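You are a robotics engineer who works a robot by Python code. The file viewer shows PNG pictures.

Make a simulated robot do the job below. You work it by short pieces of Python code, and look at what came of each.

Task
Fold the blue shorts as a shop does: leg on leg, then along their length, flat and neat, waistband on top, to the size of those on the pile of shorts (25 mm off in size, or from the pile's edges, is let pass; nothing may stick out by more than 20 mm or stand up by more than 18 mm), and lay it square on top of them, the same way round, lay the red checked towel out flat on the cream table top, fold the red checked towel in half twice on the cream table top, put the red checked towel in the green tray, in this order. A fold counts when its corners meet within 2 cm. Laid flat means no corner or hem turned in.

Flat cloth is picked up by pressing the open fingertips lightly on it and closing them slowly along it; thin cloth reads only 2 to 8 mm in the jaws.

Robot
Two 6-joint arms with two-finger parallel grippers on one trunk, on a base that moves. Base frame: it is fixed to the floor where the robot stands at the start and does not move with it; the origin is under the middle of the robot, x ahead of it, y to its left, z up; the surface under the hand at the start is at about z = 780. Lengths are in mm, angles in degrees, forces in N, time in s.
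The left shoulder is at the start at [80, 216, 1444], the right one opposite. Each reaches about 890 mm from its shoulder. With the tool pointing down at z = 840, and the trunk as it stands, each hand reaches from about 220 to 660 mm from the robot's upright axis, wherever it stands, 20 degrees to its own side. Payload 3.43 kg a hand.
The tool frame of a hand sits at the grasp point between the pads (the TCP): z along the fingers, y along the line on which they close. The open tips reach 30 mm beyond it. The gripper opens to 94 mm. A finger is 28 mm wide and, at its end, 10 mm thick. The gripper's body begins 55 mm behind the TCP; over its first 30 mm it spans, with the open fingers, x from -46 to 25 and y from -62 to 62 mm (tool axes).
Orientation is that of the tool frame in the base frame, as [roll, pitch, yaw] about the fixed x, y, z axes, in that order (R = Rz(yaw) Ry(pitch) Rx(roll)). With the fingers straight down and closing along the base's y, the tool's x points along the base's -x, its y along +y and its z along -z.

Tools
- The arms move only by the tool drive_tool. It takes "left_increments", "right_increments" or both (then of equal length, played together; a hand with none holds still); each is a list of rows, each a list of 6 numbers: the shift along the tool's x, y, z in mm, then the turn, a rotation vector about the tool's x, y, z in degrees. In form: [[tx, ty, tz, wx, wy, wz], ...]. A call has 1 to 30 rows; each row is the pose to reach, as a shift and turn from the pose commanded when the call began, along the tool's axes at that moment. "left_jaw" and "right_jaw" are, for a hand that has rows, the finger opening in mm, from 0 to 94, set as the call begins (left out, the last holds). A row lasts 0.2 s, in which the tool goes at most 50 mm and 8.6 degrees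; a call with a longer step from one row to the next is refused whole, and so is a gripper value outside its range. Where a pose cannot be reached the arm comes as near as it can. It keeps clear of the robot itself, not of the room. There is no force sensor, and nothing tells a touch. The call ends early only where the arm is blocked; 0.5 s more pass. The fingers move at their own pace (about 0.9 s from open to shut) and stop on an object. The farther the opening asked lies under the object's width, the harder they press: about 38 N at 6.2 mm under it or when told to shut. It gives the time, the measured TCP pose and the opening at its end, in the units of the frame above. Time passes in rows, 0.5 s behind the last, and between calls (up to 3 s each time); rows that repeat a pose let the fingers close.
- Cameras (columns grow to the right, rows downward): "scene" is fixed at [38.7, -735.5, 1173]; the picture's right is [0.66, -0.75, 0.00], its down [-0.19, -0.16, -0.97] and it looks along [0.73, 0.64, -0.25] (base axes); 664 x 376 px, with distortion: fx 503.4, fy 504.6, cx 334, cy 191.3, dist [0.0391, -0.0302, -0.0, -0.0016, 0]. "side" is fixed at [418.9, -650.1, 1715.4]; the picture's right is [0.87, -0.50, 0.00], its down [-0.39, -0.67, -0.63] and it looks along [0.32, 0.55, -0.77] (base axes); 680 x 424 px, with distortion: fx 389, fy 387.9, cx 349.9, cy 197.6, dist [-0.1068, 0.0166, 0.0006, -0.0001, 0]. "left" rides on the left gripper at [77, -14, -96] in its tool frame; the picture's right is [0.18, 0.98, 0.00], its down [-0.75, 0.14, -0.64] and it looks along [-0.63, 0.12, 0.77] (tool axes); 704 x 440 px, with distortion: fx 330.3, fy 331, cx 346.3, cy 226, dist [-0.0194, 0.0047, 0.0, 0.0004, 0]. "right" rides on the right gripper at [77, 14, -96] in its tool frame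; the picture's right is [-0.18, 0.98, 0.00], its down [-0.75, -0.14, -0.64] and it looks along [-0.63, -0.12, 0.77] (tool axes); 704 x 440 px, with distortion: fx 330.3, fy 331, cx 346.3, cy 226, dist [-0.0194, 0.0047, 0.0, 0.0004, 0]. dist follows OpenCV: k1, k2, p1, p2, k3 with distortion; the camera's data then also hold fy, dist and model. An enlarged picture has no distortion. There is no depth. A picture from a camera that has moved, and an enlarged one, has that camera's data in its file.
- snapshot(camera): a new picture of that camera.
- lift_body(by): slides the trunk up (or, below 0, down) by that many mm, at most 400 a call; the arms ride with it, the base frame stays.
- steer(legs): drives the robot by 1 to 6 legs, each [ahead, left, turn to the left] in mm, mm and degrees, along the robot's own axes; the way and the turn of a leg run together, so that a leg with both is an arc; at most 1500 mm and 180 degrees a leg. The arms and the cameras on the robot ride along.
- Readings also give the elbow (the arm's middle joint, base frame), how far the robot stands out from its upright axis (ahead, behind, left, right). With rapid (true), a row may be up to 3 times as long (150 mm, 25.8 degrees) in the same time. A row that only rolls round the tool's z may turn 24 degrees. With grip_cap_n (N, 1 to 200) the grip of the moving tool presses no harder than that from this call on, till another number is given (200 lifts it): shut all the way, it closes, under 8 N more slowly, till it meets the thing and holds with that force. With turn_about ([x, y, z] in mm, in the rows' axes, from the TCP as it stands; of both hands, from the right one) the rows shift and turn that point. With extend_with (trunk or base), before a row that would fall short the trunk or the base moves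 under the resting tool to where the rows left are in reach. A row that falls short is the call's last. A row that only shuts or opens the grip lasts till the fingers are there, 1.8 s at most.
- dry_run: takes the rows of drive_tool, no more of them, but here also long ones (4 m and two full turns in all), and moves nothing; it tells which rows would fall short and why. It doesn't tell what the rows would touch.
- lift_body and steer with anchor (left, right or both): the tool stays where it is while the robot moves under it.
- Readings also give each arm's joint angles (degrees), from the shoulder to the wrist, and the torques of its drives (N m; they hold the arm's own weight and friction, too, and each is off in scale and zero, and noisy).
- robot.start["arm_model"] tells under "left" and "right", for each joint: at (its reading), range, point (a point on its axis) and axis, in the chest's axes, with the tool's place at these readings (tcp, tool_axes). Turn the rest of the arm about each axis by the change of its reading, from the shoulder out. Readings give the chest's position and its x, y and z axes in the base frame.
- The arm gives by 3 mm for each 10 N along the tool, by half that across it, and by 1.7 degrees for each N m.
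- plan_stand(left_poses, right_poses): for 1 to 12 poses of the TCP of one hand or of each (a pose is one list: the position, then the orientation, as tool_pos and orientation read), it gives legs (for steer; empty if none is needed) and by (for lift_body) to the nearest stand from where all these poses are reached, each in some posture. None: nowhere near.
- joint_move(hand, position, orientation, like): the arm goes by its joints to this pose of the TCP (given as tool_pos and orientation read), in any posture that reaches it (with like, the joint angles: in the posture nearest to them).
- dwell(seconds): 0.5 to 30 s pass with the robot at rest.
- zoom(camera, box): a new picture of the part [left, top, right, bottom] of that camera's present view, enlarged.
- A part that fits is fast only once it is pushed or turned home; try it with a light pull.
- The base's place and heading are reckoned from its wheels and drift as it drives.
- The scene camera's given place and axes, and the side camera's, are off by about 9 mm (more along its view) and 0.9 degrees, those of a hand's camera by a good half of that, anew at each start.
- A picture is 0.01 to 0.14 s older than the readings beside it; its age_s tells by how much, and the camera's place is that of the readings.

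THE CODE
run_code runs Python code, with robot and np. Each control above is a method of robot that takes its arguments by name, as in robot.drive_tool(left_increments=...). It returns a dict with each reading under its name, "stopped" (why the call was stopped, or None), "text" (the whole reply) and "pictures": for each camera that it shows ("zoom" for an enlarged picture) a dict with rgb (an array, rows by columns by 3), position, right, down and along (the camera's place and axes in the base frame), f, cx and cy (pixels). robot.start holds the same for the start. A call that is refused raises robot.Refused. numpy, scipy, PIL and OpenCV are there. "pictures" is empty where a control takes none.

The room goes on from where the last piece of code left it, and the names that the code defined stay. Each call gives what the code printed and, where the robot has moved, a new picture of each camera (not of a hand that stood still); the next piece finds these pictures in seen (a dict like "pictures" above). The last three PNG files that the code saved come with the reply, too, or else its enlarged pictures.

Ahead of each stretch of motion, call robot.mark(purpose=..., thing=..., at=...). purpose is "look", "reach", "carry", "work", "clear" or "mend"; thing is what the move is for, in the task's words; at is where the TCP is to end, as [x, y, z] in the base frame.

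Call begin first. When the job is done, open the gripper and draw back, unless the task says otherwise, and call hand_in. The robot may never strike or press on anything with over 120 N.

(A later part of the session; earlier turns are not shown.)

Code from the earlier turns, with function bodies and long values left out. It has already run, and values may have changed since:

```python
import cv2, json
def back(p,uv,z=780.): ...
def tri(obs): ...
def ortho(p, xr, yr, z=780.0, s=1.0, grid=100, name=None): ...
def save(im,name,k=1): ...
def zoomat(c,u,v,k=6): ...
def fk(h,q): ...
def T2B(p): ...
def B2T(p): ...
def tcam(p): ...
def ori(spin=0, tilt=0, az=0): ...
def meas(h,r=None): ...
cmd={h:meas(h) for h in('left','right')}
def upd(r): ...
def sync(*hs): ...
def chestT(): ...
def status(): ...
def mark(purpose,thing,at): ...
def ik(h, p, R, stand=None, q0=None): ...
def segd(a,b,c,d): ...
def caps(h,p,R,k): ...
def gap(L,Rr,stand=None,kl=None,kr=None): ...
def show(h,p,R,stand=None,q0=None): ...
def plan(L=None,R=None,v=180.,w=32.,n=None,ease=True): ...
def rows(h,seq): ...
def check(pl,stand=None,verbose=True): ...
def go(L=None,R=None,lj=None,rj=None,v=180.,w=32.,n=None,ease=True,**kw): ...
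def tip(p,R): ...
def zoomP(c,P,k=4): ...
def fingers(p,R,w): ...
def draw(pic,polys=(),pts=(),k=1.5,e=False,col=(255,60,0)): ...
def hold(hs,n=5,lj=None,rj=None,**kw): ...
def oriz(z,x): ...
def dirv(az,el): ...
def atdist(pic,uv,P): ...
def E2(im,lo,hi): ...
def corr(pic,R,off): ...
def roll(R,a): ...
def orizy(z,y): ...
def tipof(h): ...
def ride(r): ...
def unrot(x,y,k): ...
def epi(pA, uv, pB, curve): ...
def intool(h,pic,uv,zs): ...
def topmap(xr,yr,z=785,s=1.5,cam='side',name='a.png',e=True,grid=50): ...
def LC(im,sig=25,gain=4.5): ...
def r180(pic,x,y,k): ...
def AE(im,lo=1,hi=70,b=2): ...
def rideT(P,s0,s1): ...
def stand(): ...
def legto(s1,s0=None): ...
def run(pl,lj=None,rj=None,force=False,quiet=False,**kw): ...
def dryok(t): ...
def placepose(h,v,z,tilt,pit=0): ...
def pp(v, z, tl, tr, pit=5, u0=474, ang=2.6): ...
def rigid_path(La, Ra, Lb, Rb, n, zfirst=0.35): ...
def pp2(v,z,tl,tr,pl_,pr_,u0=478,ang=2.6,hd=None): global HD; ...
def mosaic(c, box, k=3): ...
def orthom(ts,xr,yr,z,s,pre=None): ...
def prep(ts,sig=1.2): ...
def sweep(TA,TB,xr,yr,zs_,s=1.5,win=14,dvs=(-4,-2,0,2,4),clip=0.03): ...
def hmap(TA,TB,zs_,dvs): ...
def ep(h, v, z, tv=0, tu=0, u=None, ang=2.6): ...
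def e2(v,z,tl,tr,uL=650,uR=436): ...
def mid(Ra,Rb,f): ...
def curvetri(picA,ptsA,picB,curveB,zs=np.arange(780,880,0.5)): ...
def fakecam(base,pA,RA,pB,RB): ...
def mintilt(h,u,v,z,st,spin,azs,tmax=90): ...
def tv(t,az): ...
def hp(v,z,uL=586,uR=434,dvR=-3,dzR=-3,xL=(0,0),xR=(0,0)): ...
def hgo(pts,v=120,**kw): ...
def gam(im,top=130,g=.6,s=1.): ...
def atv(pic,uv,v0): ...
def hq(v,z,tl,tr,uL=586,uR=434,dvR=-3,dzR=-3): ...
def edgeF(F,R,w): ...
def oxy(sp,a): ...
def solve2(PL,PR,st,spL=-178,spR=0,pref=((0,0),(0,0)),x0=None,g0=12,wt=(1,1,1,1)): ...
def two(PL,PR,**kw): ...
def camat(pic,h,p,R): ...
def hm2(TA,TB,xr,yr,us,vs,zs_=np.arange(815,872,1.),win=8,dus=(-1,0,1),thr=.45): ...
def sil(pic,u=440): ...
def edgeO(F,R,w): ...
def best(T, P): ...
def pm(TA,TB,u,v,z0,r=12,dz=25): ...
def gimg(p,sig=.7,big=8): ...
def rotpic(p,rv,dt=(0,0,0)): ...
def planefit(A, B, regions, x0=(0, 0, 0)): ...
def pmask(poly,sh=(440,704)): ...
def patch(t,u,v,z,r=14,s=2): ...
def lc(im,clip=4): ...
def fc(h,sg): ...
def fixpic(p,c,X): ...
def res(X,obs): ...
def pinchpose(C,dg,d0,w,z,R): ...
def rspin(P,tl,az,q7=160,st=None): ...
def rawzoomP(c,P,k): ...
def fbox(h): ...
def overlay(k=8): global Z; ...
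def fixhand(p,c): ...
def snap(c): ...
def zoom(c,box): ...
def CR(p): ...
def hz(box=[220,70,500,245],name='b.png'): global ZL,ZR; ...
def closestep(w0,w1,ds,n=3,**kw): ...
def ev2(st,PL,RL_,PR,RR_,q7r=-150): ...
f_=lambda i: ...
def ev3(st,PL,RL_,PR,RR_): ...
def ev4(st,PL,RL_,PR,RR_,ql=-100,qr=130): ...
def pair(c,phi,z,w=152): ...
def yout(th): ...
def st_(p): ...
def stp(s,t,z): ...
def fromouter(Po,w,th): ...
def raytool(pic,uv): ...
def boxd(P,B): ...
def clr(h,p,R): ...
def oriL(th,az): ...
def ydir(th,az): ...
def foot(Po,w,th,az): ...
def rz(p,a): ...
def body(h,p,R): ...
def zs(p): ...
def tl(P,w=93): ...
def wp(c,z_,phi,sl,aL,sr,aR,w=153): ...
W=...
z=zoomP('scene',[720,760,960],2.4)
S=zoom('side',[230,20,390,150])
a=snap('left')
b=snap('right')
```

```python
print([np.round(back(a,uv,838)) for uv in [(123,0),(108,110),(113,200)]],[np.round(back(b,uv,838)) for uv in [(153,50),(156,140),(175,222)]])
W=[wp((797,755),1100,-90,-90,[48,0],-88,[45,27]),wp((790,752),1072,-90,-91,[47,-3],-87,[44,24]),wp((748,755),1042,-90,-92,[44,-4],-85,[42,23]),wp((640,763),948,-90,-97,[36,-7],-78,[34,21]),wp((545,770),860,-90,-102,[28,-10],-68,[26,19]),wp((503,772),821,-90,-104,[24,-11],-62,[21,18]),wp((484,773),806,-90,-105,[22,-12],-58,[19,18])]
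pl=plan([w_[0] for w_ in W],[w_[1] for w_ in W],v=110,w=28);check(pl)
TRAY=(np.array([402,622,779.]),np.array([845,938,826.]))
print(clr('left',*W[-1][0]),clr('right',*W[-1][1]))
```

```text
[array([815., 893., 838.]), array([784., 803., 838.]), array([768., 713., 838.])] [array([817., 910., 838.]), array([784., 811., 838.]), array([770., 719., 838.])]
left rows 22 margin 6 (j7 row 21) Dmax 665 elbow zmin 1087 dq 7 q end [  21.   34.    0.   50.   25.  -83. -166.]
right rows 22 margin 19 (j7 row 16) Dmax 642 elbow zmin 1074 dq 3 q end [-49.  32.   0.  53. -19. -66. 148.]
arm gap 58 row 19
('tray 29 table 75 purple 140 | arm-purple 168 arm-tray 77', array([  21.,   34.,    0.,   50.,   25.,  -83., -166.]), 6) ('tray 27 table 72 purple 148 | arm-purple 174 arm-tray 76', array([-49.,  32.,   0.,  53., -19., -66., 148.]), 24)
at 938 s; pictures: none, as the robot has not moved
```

```python
W=[wp((790,750),1104,-85,-86,[48,-1],-85,[45,27]),wp((783,744),1072,-83,-86,[47,-4],-82,[44,23]),wp((742,750),1042,-85,-88,[44,-5],-81,[42,22]),wp((636,762),948,-89,-96,[36,-7],-77,[34,21])]
mark('carry','red checked towel',W[-1][0][0])
go([w_[0] for w_ in W],[w_[1] for w_ in W],v=100,w=28)
z=zoomP('scene',[640,760,860],3);save(z['rgb'],'c.png')
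S=zoom('side',[230,45,370,145]);save(S['rgb'],'a.png')
```

```text
left rows 15 margin 28 (j7 row 14) Dmax 650 elbow zmin 1114 dq 4 q end [  11.   40.    0.   61.   31.  -81. -144.]
right rows 15 margin 21 (j7 row 14) Dmax 588 elbow zmin 1078 dq 2 q end [-38.  32.   0.  74. -27. -76. 151.]
arm gap 61 row 6
left [617.1 845.7 969.4] err [ 0.1  3.8 -2.7] ang 0.2 w 6.0 q [11.4, 40.5, 0.0, 59.3, 31.4, -80.7, -144.1]
right [620.5 678.9 969.2] err [-0.5  3.5 -1.8] ang 0.2 w 3.2 q [-38.1, 32.1, 0.0, 72.8, -27.1, -75.4, 151.7]
chest [ 174.7  212.9 1366.6] hdg 36.9 t 941.9 stopped None
at 942 s; pictures: scene, right, left, side, c.png, a.png
```

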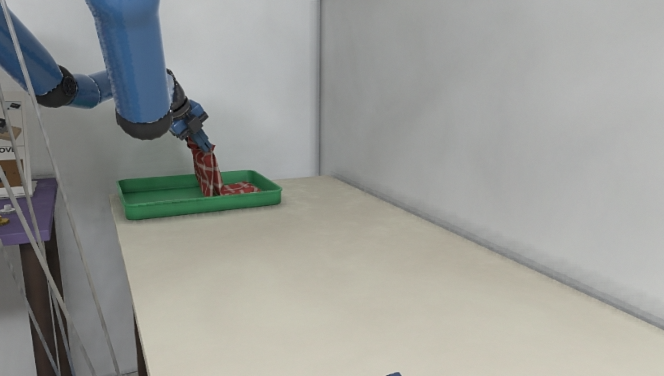

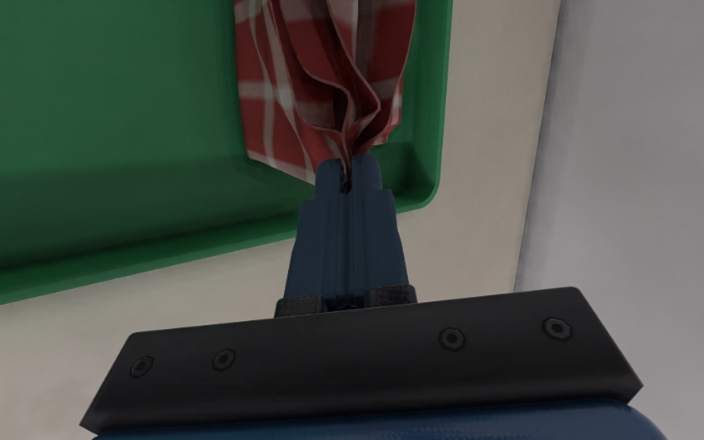

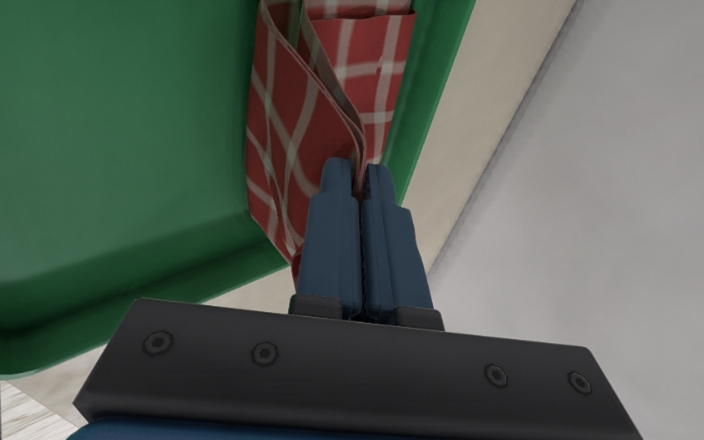

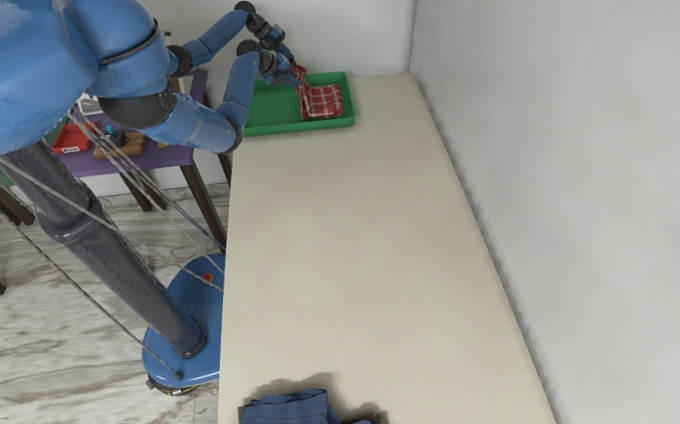

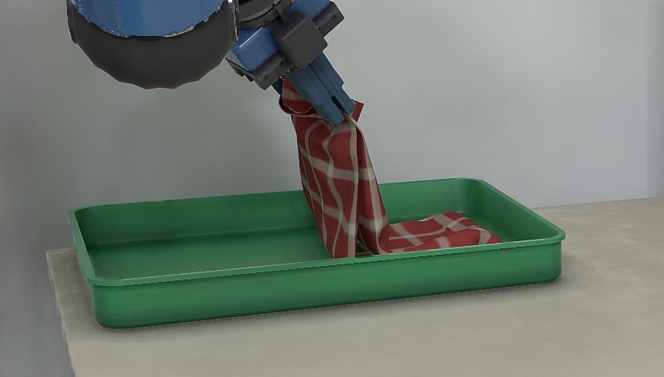

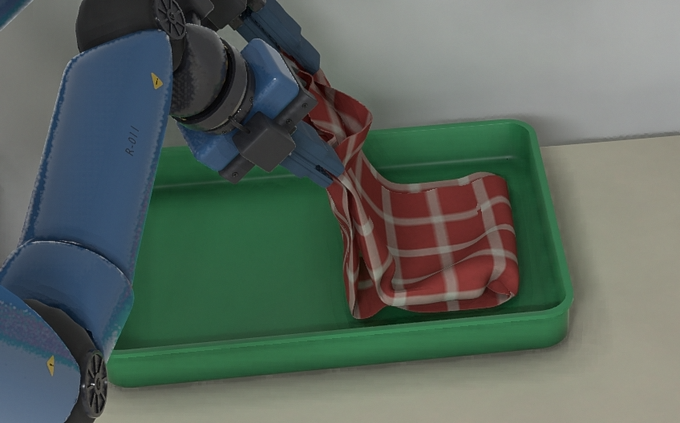

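```python
W=[wp((545,768),868,-90,-101,[29,-10],-68,[27,19],155),wp((497,770),828,-90,-103,[25,-12],-61,[22,19],157),wp((468,770),810,-90,-103,[23,-13],-56,[19,19],158)]
print(clr('left',*W[-1][0]),clr('right',*W[-1][1]))
mark('carry','red checked towel',W[-1][0][0])
go([w_[0] for w_ in W],[w_[1] for w_ in W],v=85,w=28)
z=zoomP('scene',[580,760,810],3.4);save(z['rgb'],'c.png')
S=zoom('side',[230,60,370,145]);save(S['rgb'],'a.png')
hz([200,40,520,240])
```

```text
('tray 34 table 77 purple 126 | arm-purple 155 arm-tray 80', array([  23.,   32.,    0.,   54.,   26.,  -86., -165.]), 7) ('tray 31 table 75 purple 135 | arm-purple 163 arm-tray 79', array([-50.,  30.,   0.,  57., -19., -68., 147.]), 25)
left rows 14 margin 7 (j7 row 13) Dmax 640 elbow zmin 1080 dq 2 q end [  23.   32.    0.   54.   26.  -86. -165.]
right rows 14 margin 19 (j7 row 6) Dmax 632 elbow zmin 1071 dq 2 q end [-50.  30.   0.  57. -19. -68. 147.]
arm gap 58 row 13
left [456.  857.8 832.7] err [-0.4  2.2 -4.2] ang 0.3 w 6.0 q [23.4, 32.8, 0.0, 52.0, 26.7, -85.3, -165.9]
right [459.8 682.5 834.4] err [ 1.4  1.1 -2.4] ang 0.4 w 3.2 q [-50.4, 30.6, 0.0, 55.9, -19.1, -67.4, 147.6]
chest [ 174.7  212.8 1366.6] hdg 36.9 t 945.3 stopped None
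at 945 s; pictures: scene, right, left, side, c.png, a.png, b.png
```

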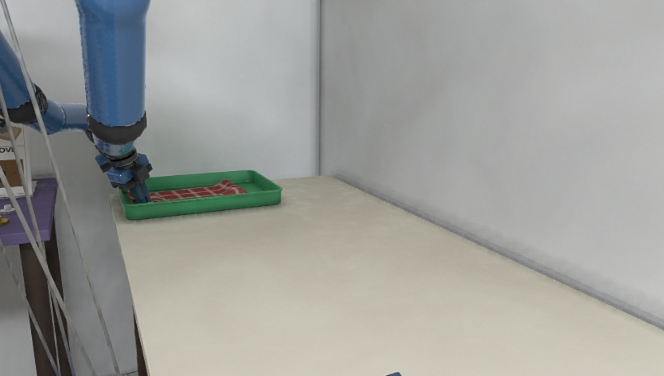

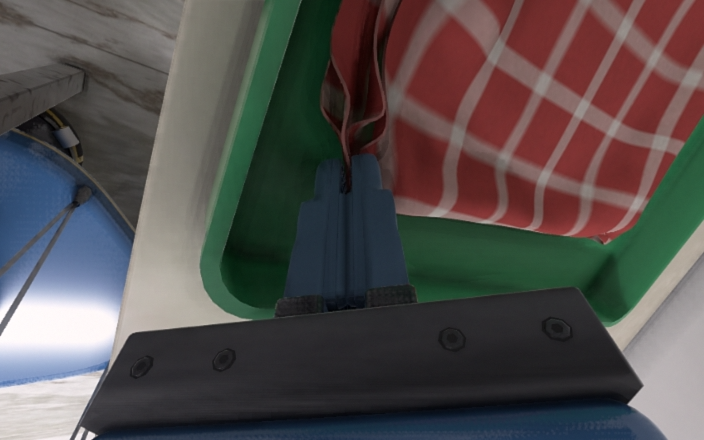

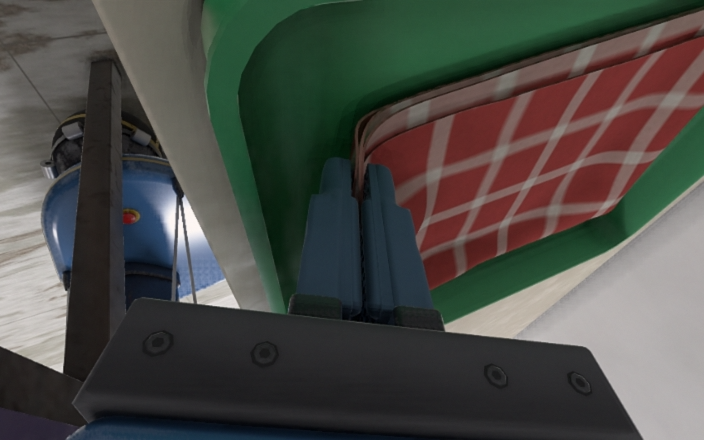

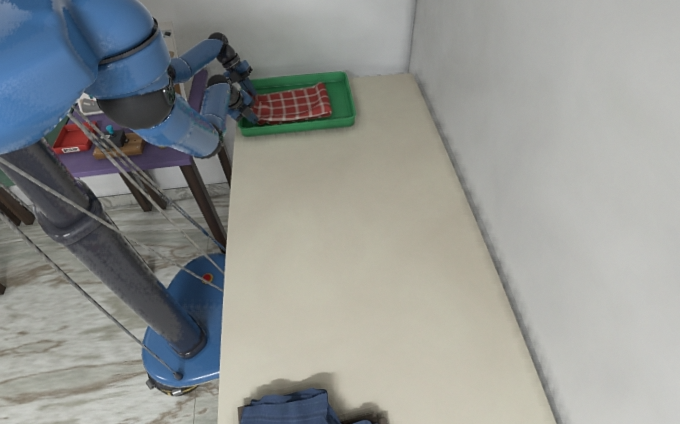

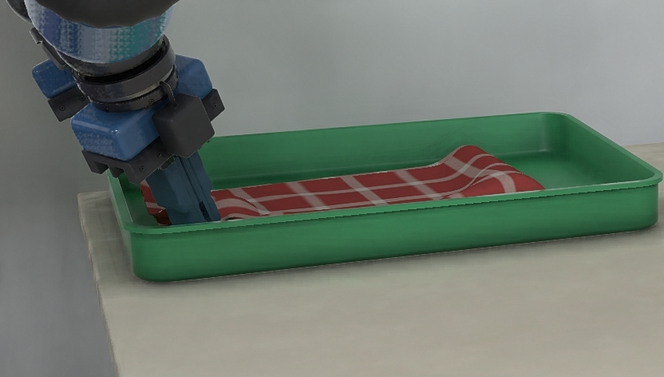

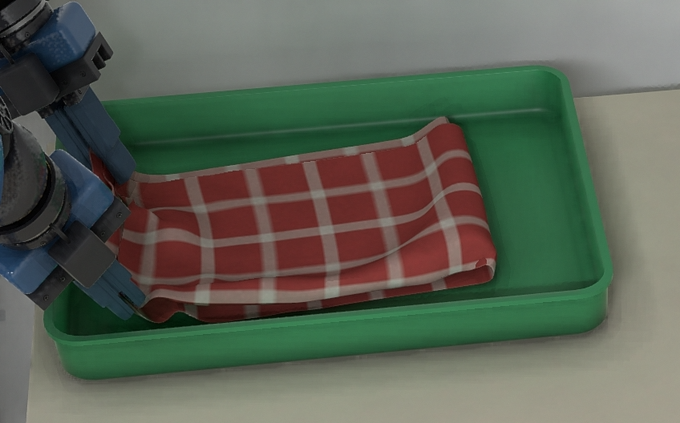

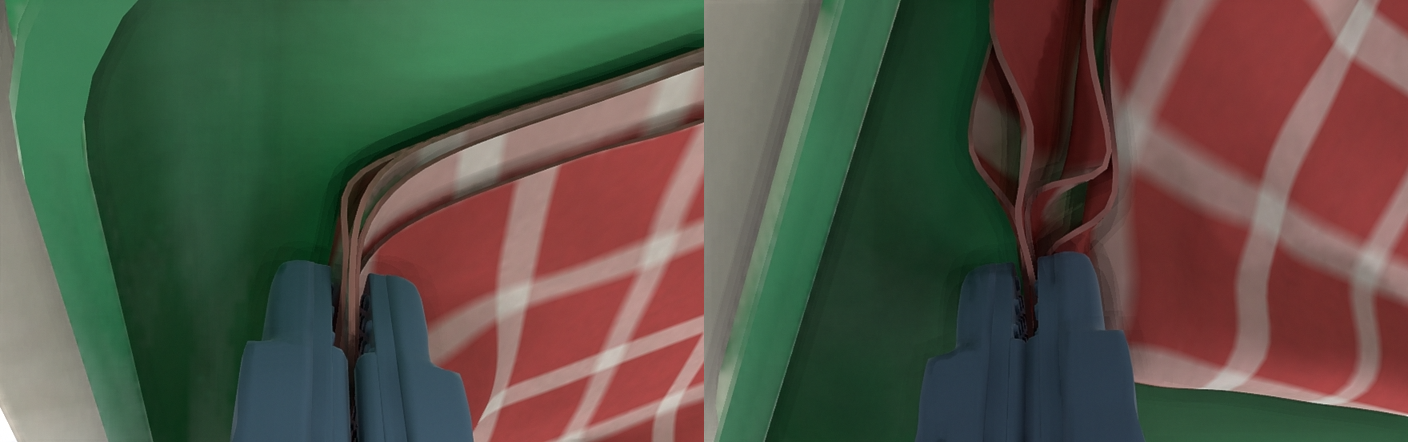

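```python
ZL=zoom('left',[340,0,704,228]);ZL2=dict(ZL);ZL2['rgb']=np.clip(ZL['rgb'].astype(float)*1.5,0,255).astype(np.uint8)
save(ZL2['rgb'],'b.png')
ortho(ZL2,(430,790),(780,900),z=790,s=2.6,grid=50,name='c.png')
S=topmap((400,850),(610,950),790,1.8,name='a.png',e=False)
z=zoomP('scene',[720,760,810],6);S2=zoomP('side',[720,760,810],6)
```

```text
at 945 s; pictures: b.png, c.png, a.png
```

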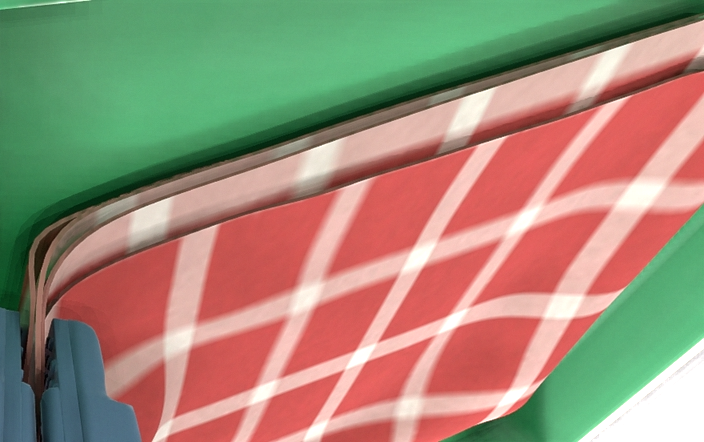

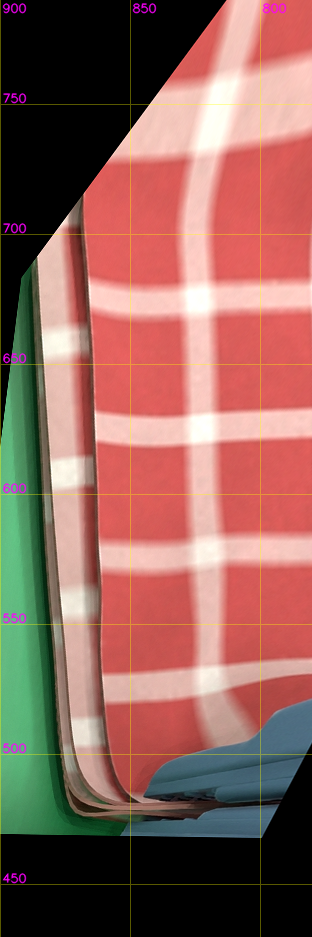

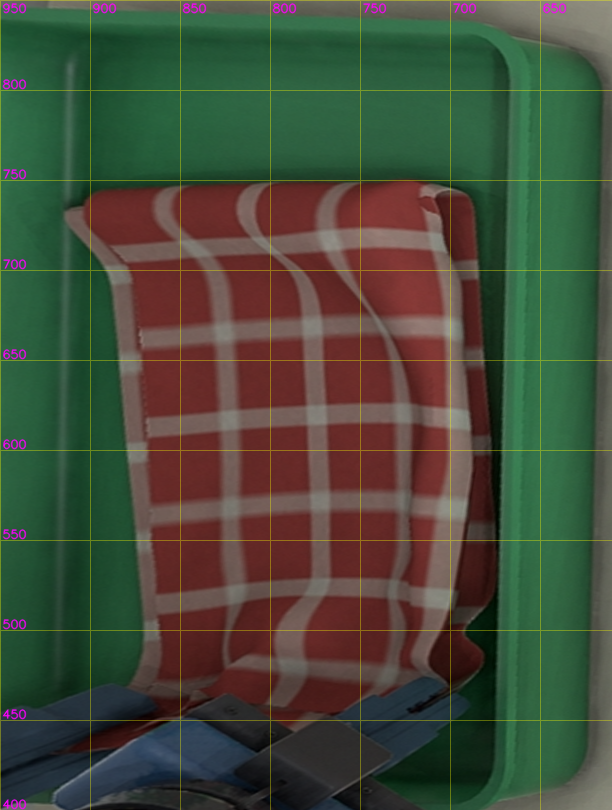

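```python
PL=tipof('left');PR=tipof('right');RL=cmd['left'][1];RR=cmd['right'][1]
o1=np.array([-.85,.53,0]);o2=np.array([-.8,-.6,0])
L=[tip(PL+o1*12+[0,0,7],RL),tip(PL+o1*26+[0,0,20],RL),tip(PL+o1*28+[0,0,45],RL)]
R=[tip(PR+o2*12+[0,0,7],RR),tip(PR+o2*26+[0,0,20],RR),tip(PR+o2*28+[0,0,45],RR)]
print([clr('left',*p)[0][:9] for p in L],[clr('right',*p)[0][:9] for p in R])
mark('clear','red checked towel',L[-1][0])
cm=dict(cmd);pre={'left':[tip(PL+[0,0,-3],RL),tip(PL+[0,0,-5],RL)],'right':[tip(PR+[0,0,-4],RR),tip(PR+[0,0,-6],RR)]}
for h in pre: cmd[h]=pre[h][-1]
pl=plan(L,R,v=45);cmd.update(cm)
run({h:pre[h]+pl[h] for h in pl},lj=17,rj=15)
S=topmap((400,850),(610,950),790,1.8,name='a.png',e=False)
hz([220,40,540,240])
z=zoomP('scene',[580,760,810],3.4);save(z['rgb'],'c.png')
```

```text
['tray 45 t', 'tray 62 t', 'tray 85 t'] ['tray 40 t', 'tray 57 t', 'tray 81 t']
left rows 10 margin 6 (j7 row 5) Dmax 643 elbow zmin 1077 dq 2 q end [  26.   32.    0.   63.   26.  -95. -164.]
right rows 10 margin 24 (j7 row 1) Dmax 636 elbow zmin 1057 dq 3 q end [-53.  26.   0.  72. -19. -79. 146.]
arm gap 48 row 9
left [432.6 873.1 879. ] err [ 0.   2.7 -2.9] ang 0.3 w 16.6 q [26.5, 31.8, 0.0, 61.9, 26.6, -94.5, -164.3]
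right [435.9 666.7 881. ] err [-0.1  2.1 -0.8] ang 0.4 w 15.4 q [-52.9, 26.3, 0.0, 71.2, -18.7, -78.7, 146.3]
chest [ 174.7  212.9 1366.6] hdg 36.9 t 947.8 stopped None
at 948 s; pictures: scene, right, left, side, a.png, b.png, c.png
```

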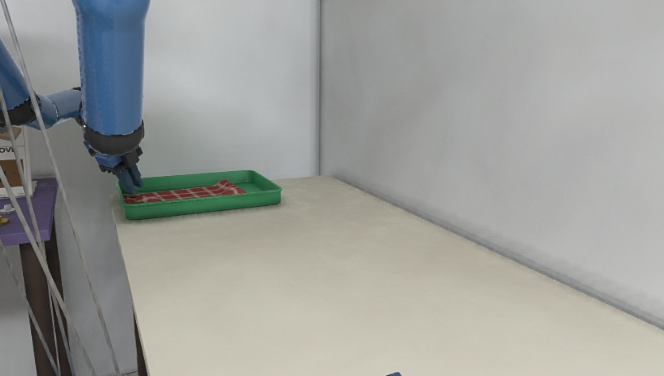

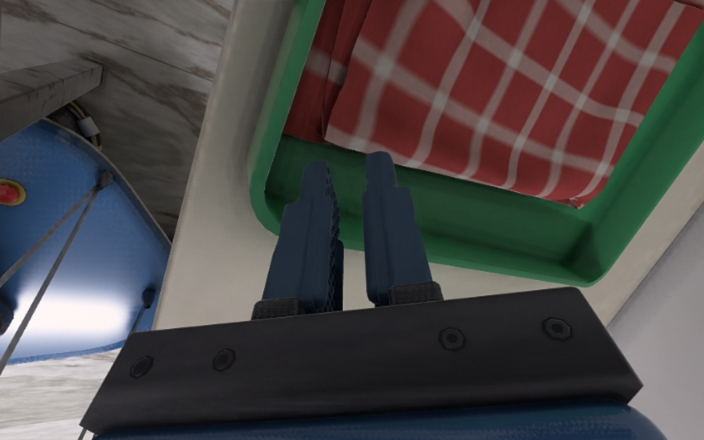

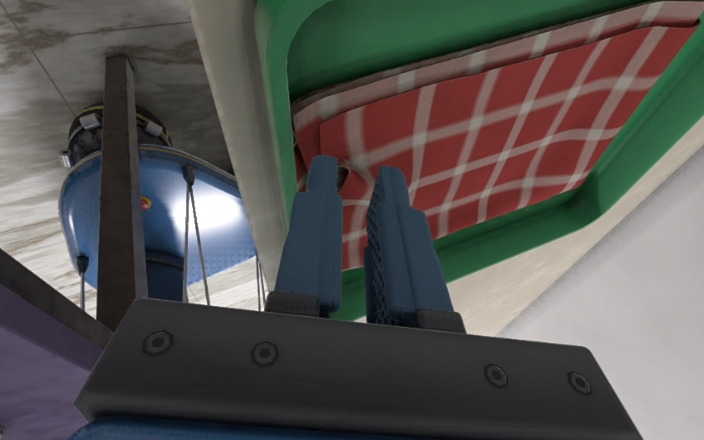

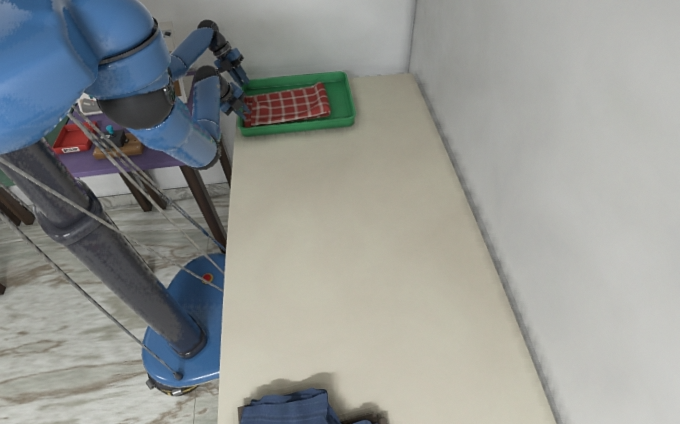

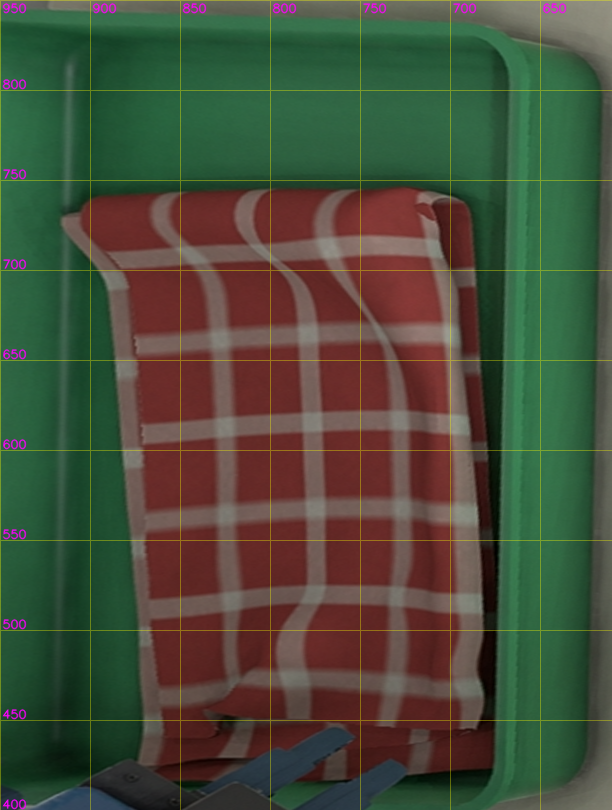

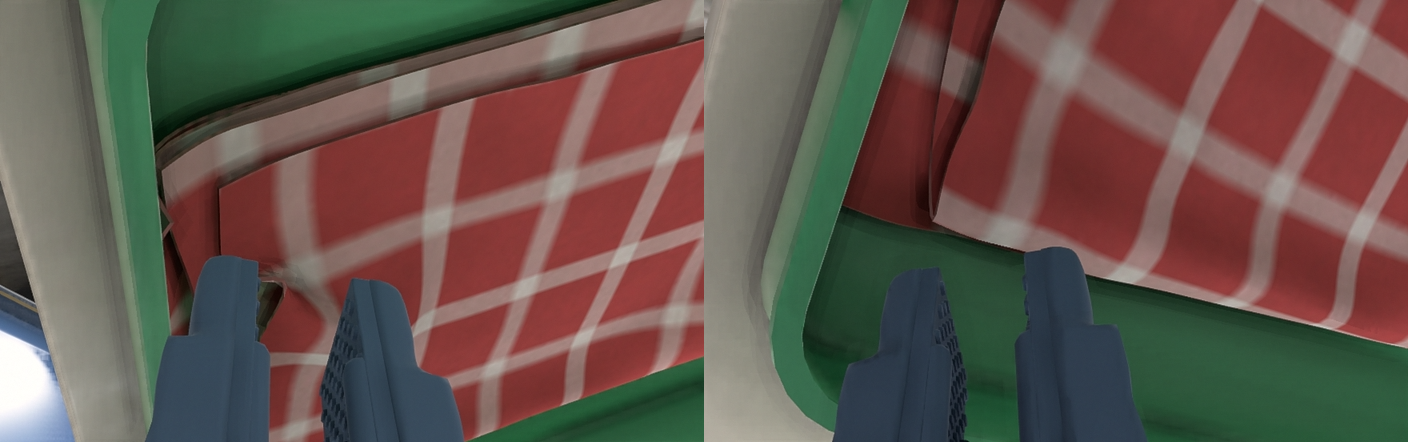

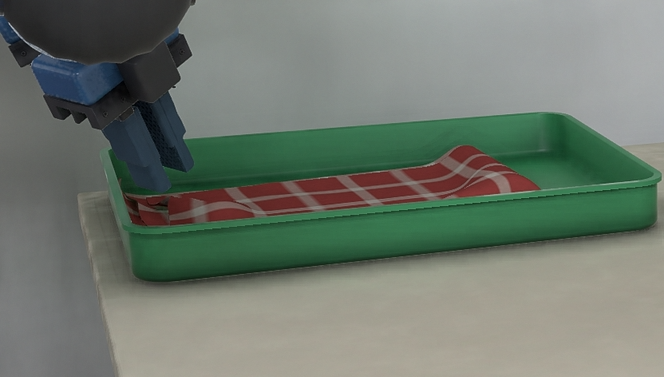

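```python
ZL=zoom('left',[260,60,420,200]);ZR=zoom('right',[250,0,410,160]);br=lambda p,k=1.7:np.clip(p['rgb'].astype(float)*k,0,255).astype(np.uint8)
save(np.hstack([br(ZL)[:430],br(ZR)[:430]]),'b.png')
S=zoomP('side',[460,780,795],6);save(cv2.resize(br(S,1.5)[90:330,220:520],None,fx=2.3,fy=2.3,interpolation=cv2.INTER_CUBIC),'a.png')
z=zoomP('scene',[460,780,800],6);save(cv2.resize(br(z,1.5)[120:260,200:520],None,fx=3,fy=3,interpolation=cv2.INTER_CUBIC),'c.png')
```

```text
at 948 s; pictures: b.png, a.png, c.png
```

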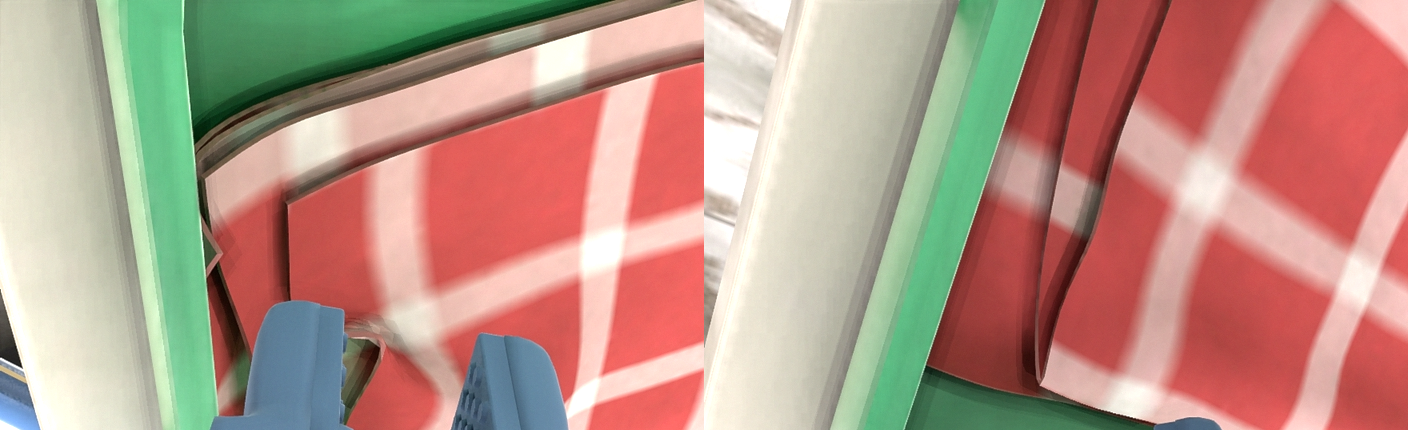

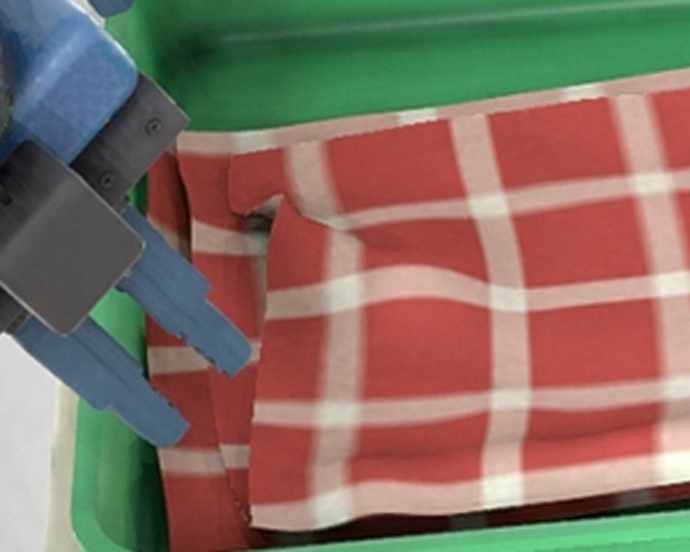

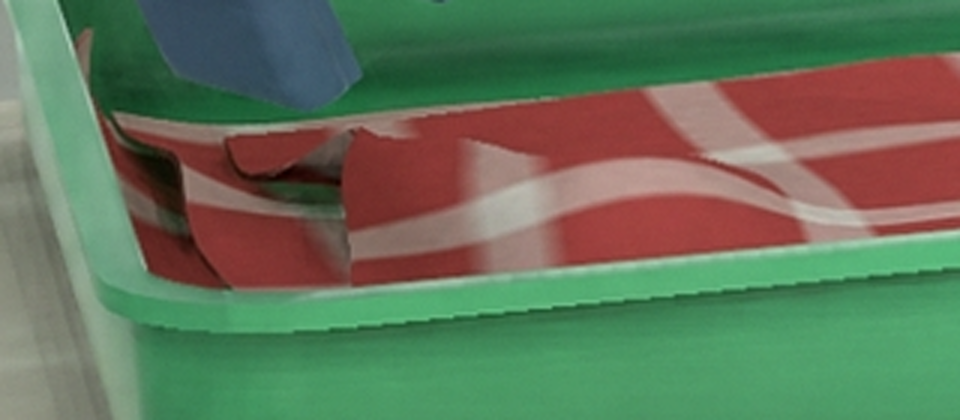

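```python
S=zoomP('side',[720,790,800],6);z=zoomP('scene',[720,790,805],6)
Sc=cv2.resize(br(S,1.4)[70:340,200:460],None,fx=2.4,fy=2.4,interpolation=cv2.INTER_CUBIC);zc=cv2.resize(br(z,1.4)[120:260,200:480],None,fx=3.4,fy=3.4,interpolation=cv2.INTER_CUBIC)
save(Sc,'a.png');save(zc,'c.png')
ZL=zoom('left',[530,0,704,200]);ZR=zoom('right',[530,0,704,220]);save(np.hstack([br(ZL)[:430],br(ZR)[:430]]),'b.png')
```

```text
at 948 s; pictures: a.png, c.png, b.png
```

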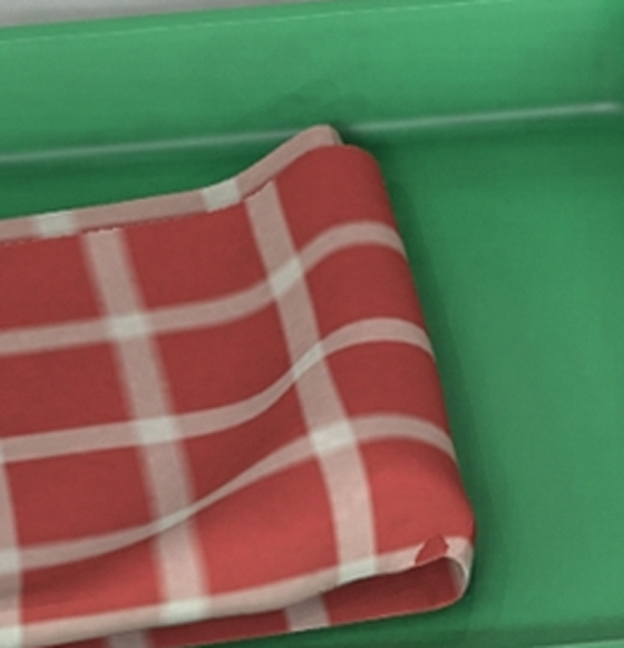

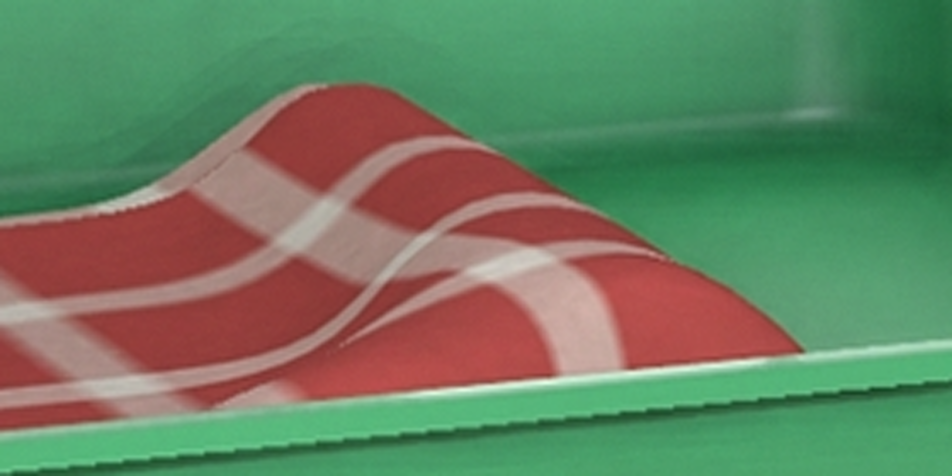

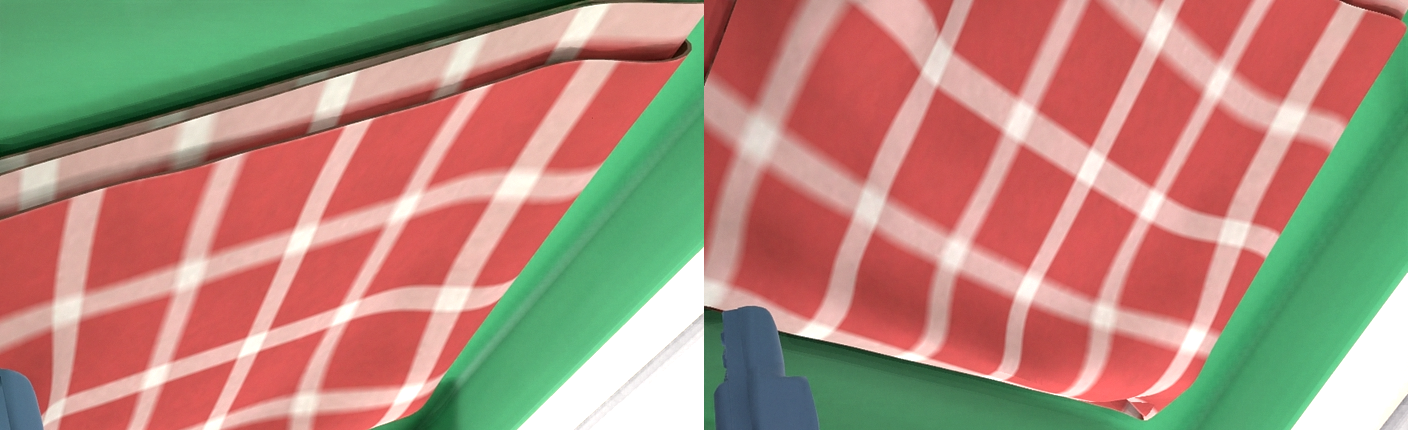

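```python
fs=lambda p:(200+p[0]/2.4,70+p[1]/2.4);fz=lambda p:(200+p[0]/3.4,120+p[1]/3.4)
for n,a_,b_,c_ in (('x1',(287,277),(315,222),(507,187)),('x2',(307,362),(412,252),(453,300)),('x3',(333,438),(515,265),(405,400))):
    print(n,tri([(S,fs(a_)),(z,fz(b_)),(ZL,c_)]))
for n,a_,b_,c_ in (('top1',(362,232),(445,143),(585,183)),('top2',(385,328),(525,200),(510,292)),('top3',(400,425),(595,248),(440,385))):
    print(n,tri([(S,fs(a_)),(z,fz(b_))]))
print('flat',tri([(S,fs((128,325))),(z,fz((25,313)))]))
for uv in [(405,250),(433,348),(455,455),(470,520)]: print([tuple(np.round(back(S,fs(uv),zz_)[:2]).astype(int)) for zz_ in (795,805,815)])
st=stand()
for zc_ in (1367,1300,1250):
  for a_ in ([10,30],[15,35],[20,35],[25,35]):
    o=[]
    for u_ in (725,775):
        p=tip([u_,785,800],oxy(-90,a_));k=ik('right',*p,(st[0],st[1],zc_,st[3]),[-20,30,0,60,0,-80,140]);o.append((np.round(k['q']),round(k['margin']),round(k['D'])))
    print(zc_,a_,o)
```

```text
x1 (array([709.3, 829.5, 799.9]), [1.2, 1.2, 0.4])
x2 (array([710.5, 782.2, 806.4]), [2.5, 1.0, 2.0])
x3 (array([711.4, 732.2, 816.2]), [1.2, 1.1, 1.4])
top1 (array([730.8, 831.3, 810.3]), [0.6, 0.6])
top2 (array([730.5, 786.1, 810.9]), [0.6, 0.6])
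top3 (array([727.6, 739.2, 813.9]), [1.8, 1.8])
flat (array([662.9, 821.9, 793.5]), [1.4, 1.4])
[(np.int64(743), np.int64(843)), (np.int64(742), np.int64(829)), (np.int64(741), np.int64(815))]
[(np.int64(745), np.int64(796)), (np.int64(744), np.int64(782)), (np.int64(742), np.int64(769))]
[(np.int64(745), np.int64(747)), (np.int64(743), np.int64(734)), (np.int64(742), np.int64(721))]
[(np.int64(745), np.int64(718)), (np.int64(743), np.int64(705)), (np.int64(742), np.int64(693))]
1367 [10, 30] [(array([-24.,  50.,   0.,  23.,   8., -43., 147.]), 21, 757), (array([-21.,  51.,   0.,  23.,  11., -44., 142.]), 21, 779)]
1367 [15, 35] [(array([-25.,  48.,   0.,  23.,   5., -34., 149.]), 21, 744), (array([-21.,  49.,   0.,  23.,   9., -35., 142.]), 21, 766)]
1367 [20, 35] [(array([-27.,  47.,   0.,  23.,  -4., -31., 156.]), 16, 741), (array([-23.,  48.,   0.,  23.,   1., -32., 149.]), 21, 761)]
1367 [25, 35] [(array([-28.,  47.,   0.,  23., -15., -28., 166.]), 6, 740), (array([-24.,  48.,   0.,  23.,  -9., -29., 157.]), 15, 759)]
1300 [10, 30] [(array([-24.,  55.,   0.,  23.,   7., -47., 148.]), 21, 726), (array([-21.,  55.,   0.,  23.,  10., -48., 143.]), 21, 750)]
1300 [15, 35] [(array([-25.,  53.,   0.,  23.,   5., -38., 149.]), 21, 712), (array([-21.,  54.,   0.,  23.,   8., -40., 144.]), 21, 735)]
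1300 [20, 35] [(array([-27.,  52.,   0.,  23.,  -4., -35., 156.]), 16, 708), (array([-23.,  53.,   0.,  23.,   1., -36., 149.]), 21, 730)]
1300 [25, 35] [(array([-28.,  51.,   0.,  23., -13., -33., 163.]), 9, 706), (array([-24.,  52.,   0.,  23.,  -8., -33., 156.]), 16, 726)]
1250 [10, 30] [(array([-24.,  58.,   0.,  23.,   7., -51., 148.]), 21, 707), (array([-21.,  59.,   0.,  23.,   9., -52., 144.]), 21, 731)]
1250 [15, 35] [(array([-25.,  56.,   0.,  23.,   4., -42., 150.]), 21, 691), (array([-21.,  57.,   0.,  23.,   8., -43., 144.]), 21, 715)]
1250 [20, 35] [(array([-27.,  56.,   0.,  23.,  -3., -39., 155.]), 17, 687), (array([-23.,  57.,   0.,  23.,   1., -40., 149.]), 21, 709)]
1250 [25, 35] [(array([-28.,  55.,   0.,  23., -12., -37., 162.]), 10, 684), (array([-24.,  56.,   0.,  23.,  -7., -37., 155.]), 17, 705)]
at 948 s; pictures: none, as the robot has not moved
```

```python
def kk(h,P,sp,a_,zc_):
    p=tip(P,oxy(sp,a_));k=ik(h,*p,(st[0],st[1],zc_,st[3]),[-20,30,0,60,0,-80,140] if h=='right' else [20,30,0,60,20,-80,-120])
    return '%s m%d D%d el%s'%(np.round(k['q']).astype(int),k['margin'],k['D'],np.round(k['el']).astype(int))
for zc_ in (1200,1150,1100):
  print('--',zc_)
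  for a_ in ([12,35],[15,42]):
    print(a_,kk('right',[725,775,797],-90,a_,zc_),kk('right',[772,775,800],-90,a_,zc_))
  print('drag R',kk('right',[500,700,792],-70,[10,20],zc_),kk('right',[470,700,792],-70,[10,20],zc_))
  print('drag L',kk('left',[500,845,792],-90,[18,5],zc_),kk('left',[470,850,792],-90,[18,5],zc_))
  print('park L',kk('left',[480,860,880],-90,[32,15],zc_))
```

```text
-- 1200
[12, 35] [-24  55   0  35   8 -54 148] m23 D670 el[ 523  364 1021] [-20  61   0  23  11 -49 142] m21 D692 el[ 550  370 1058]
[15, 42] [-24  47   0  46   9 -50 147] m24 D655 el[512 342 982] [-20  56   0  29  14 -42 140] m26 D677 el[ 545  358 1030]
drag R [-43  34   0  79  -6 -91 149] m23 D572 el[408 318 920] [-46  33   0  80  -7 -92 152] m20 D568 el[394 316 917]
drag L [  14   29    0   89   11 -102 -137] m12 D537 el[239 593 900] [  17   27    0   93   12 -104 -140] m11 D524 el[224 591 892]
park L [  19   25    0  108   18 -100 -138] m14 D462 el[212 586 886]
-- 1150
[12, 35] [-24  54   0  45   7 -63 150] m22 D655 el[523 363 968] [-20  64   0  27  10 -55 144] m24 D678 el[ 553  375 1023]
[15, 42] [-24  48   0  54   8 -58 149] m23 D638 el[512 343 934] [-20  54   0  42  12 -53 143] m28 D661 el[541 352 969]
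drag R [-43  37   0  83  -6 -99 148] m16 D557 el[410 331 882] [-46  36   0  85  -8 -99 151] m15 D553 el[396 330 879]
drag L [  14   32    0   93   11 -109 -136] m5 D522 el[250 607 863] [  17   30    0   97   12 -111 -138] m3 D508 el[235 606 855]
park L [  19   30    0  110   18 -108 -136] m7 D451 el[227 608 853]
-- 1100
[12, 35] [-24  56   0  51   7 -71 150] m21 D645 el[525 367 927] [-20  63   0  37   9 -64 146] m26 D668 el[553 373 969]
[15, 42] [-24  49   0  60   8 -66 150] m21 D626 el[516 349 893] [-20  55   0  49  11 -61 145] m26 D649 el[543 355 924]
drag R [ -43   40    0   86   -7 -105  147] m9 D547 el[413 348 849] [ -46   40    0   88   -8 -106  150] m8 D543 el[398 347 846]
drag L [  14   36    0   96   12 -116 -134] m-1 D511 el[263 623 830] [  17   34    0   99   13 -118 -136] m-3 D497 el[247 623 822]
park L [  19   35    0  111   19 -114 -133] m0 D445 el[243 632 826]
at 948 s; pictures: none, as the robot has not moved
```

```python
RN=ori(-103,45,73)
print('closing axis',np.round(RN[:,1],3))
def clr2(h,p,R):
    P=body(h,p,R);rim=np.array([[u_,v_,826.] for u_ in np.arange(405,845,5.) for v_ in (624,636)]+[[u_,v_,826.] for v_ in np.arange(624,935,5.) for u_ in (404,415,828,842)])
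    return 'rim %.0f lowest %.0f'%(np.linalg.norm(P[:,None]-rim[None],axis=-1).min(),P[:,2].min())
for zc_ in (1200,1180,1160):
    for P in ([725,785,801],[770,785,806]):
        p=tip(P,RN);k=ik('right',*p,(st[0],st[1],zc_,st[3]),[-20,30,0,60,0,-80,140]);print(zc_,P,np.round(k['q']),round(k['margin']),round(k['D']),np.round(k['el']),clr2('right',*p))
for P,a_ in (([600,900,1000],[50,25]),([560,920,990],[45,35]),([620,930,960],[48,35])):
    print(kk('left',P,-90,a_,1180),'| before',kk('left',np.array(P)+[0,0,187],-90,a_,1367))
```

```text
closing axis [ 1.  -0.2  0. ]
1200 [725, 785, 801] [-23.  50.   0.  41.  12. -48. 159.] 13 663 [518. 350. 996.] rim 36 lowest 826
1200 [770, 785, 806] [-20.  60.   0.  23.  18. -41. 151.] 21 683 [ 550.  365. 1048.] rim 24 lowest 831
1180 [725, 785, 801] [-23.  50.   0.  46.  12. -52. 160.] 12 656 [517. 349. 974.] rim 36 lowest 826
1180 [770, 785, 806] [-20.  58.   0.  29.  16. -45. 153.] 19 677 [ 548.  362. 1022.] rim 24 lowest 831
1160 [725, 785, 801] [-23.  50.   0.  49.  11. -55. 160.] 12 650 [517. 349. 955.] rim 36 lowest 826
1160 [770, 785, 806] [-20.  57.   0.  35.  15. -50. 154.] 18 671 [546. 360. 996.] rim 24 lowest 831
[  13   39    0   99   19  -85 -132] m30 D497 el[272 629 920] | before [  13   39    0   99   19  -85 -132] m30 D497 el[ 272  629 1107]
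[  14   34    0  105   11  -83 -137] m31 D474 el[256 616 902] | before [  14   34    0  105   11  -83 -137] m31 D474 el[ 256  616 1089]
[  11   36    0   93   10  -70 -135] m36 D522 el[274 612 909] | before [  11   36    0   93   10  -70 -135] m36 D522 el[ 274  612 1096]
at 948 s; pictures: none, as the robot has not moved
```

```python
dz=192
L=[tip([480,880,960],oxy(-98,[30,0])),tip([600,905,1200],oxy(-90,[50,25]))]
R=[tip([500,700,935],oxy(-72,[22,26])),tip([712,772,875+dz],RN)]
mark('mend','red checked towel: draw it away from the tray wall',tip([712,772,875],RN)[0])
go(L,R,rj=66,v=200,w=35)
r=robot.lift_body(by=-dz);ride(r);print(r['stopped']);status();sync()
ZR=zoom('right',[150,20,550,270]);save(br(ZR,1.3),'b.png')
z=zoomP('scene',[720,790,830],4);save(br(z,1.2),'c.png')
```

```text
left rows 11 margin 11 (j7 row 0) Dmax 605 elbow zmin 1068 dq 8 q end [  14.   40.    0.   99.   20.  -86. -132.]
right rows 11 margin 8 (j7 row 10) Dmax 617 elbow zmin 1057 dq 6 q end [-24.  48.   0.  64.   9. -67. 164.]
arm gap 54 row 0
left [ 578.8  898.  1214.2] err [ 1.1  4.1 -2.6] ang 0.3 w 16.6 q [13.9, 40.3, 0.0, 98.2, 20.0, -85.5, -132.1]
right [ 707.7  754.8 1086.3] err [ 1.9  3.1 -1.9] ang 0.4 w 66.0 q [-23.9, 48.5, 0.0, 62.1, 9.4, -66.8, 163.2]
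chest [ 174.6  212.7 1366.5] hdg 36.9 t 950.5 stopped None
None
left [ 578.5  896.  1022. ] err [-0.6  2.1 -5.5] ang 0.4 w 16.6 q [13.9, 40.4, 0.0, 98.2, 20.0, -85.5, -132.1]
right [706.3 754.  893.9] err [-0.8  2.1 -5. ] ang 0.5 w 66.0 q [-23.9, 48.3, 0.0, 62.4, 9.4, -66.9, 163.2]
chest [ 175.9  212.8 1176.9] hdg 36.9 t 953.4 stopped None
at 953 s; pictures: scene, right, left, side, b.png, c.png
```

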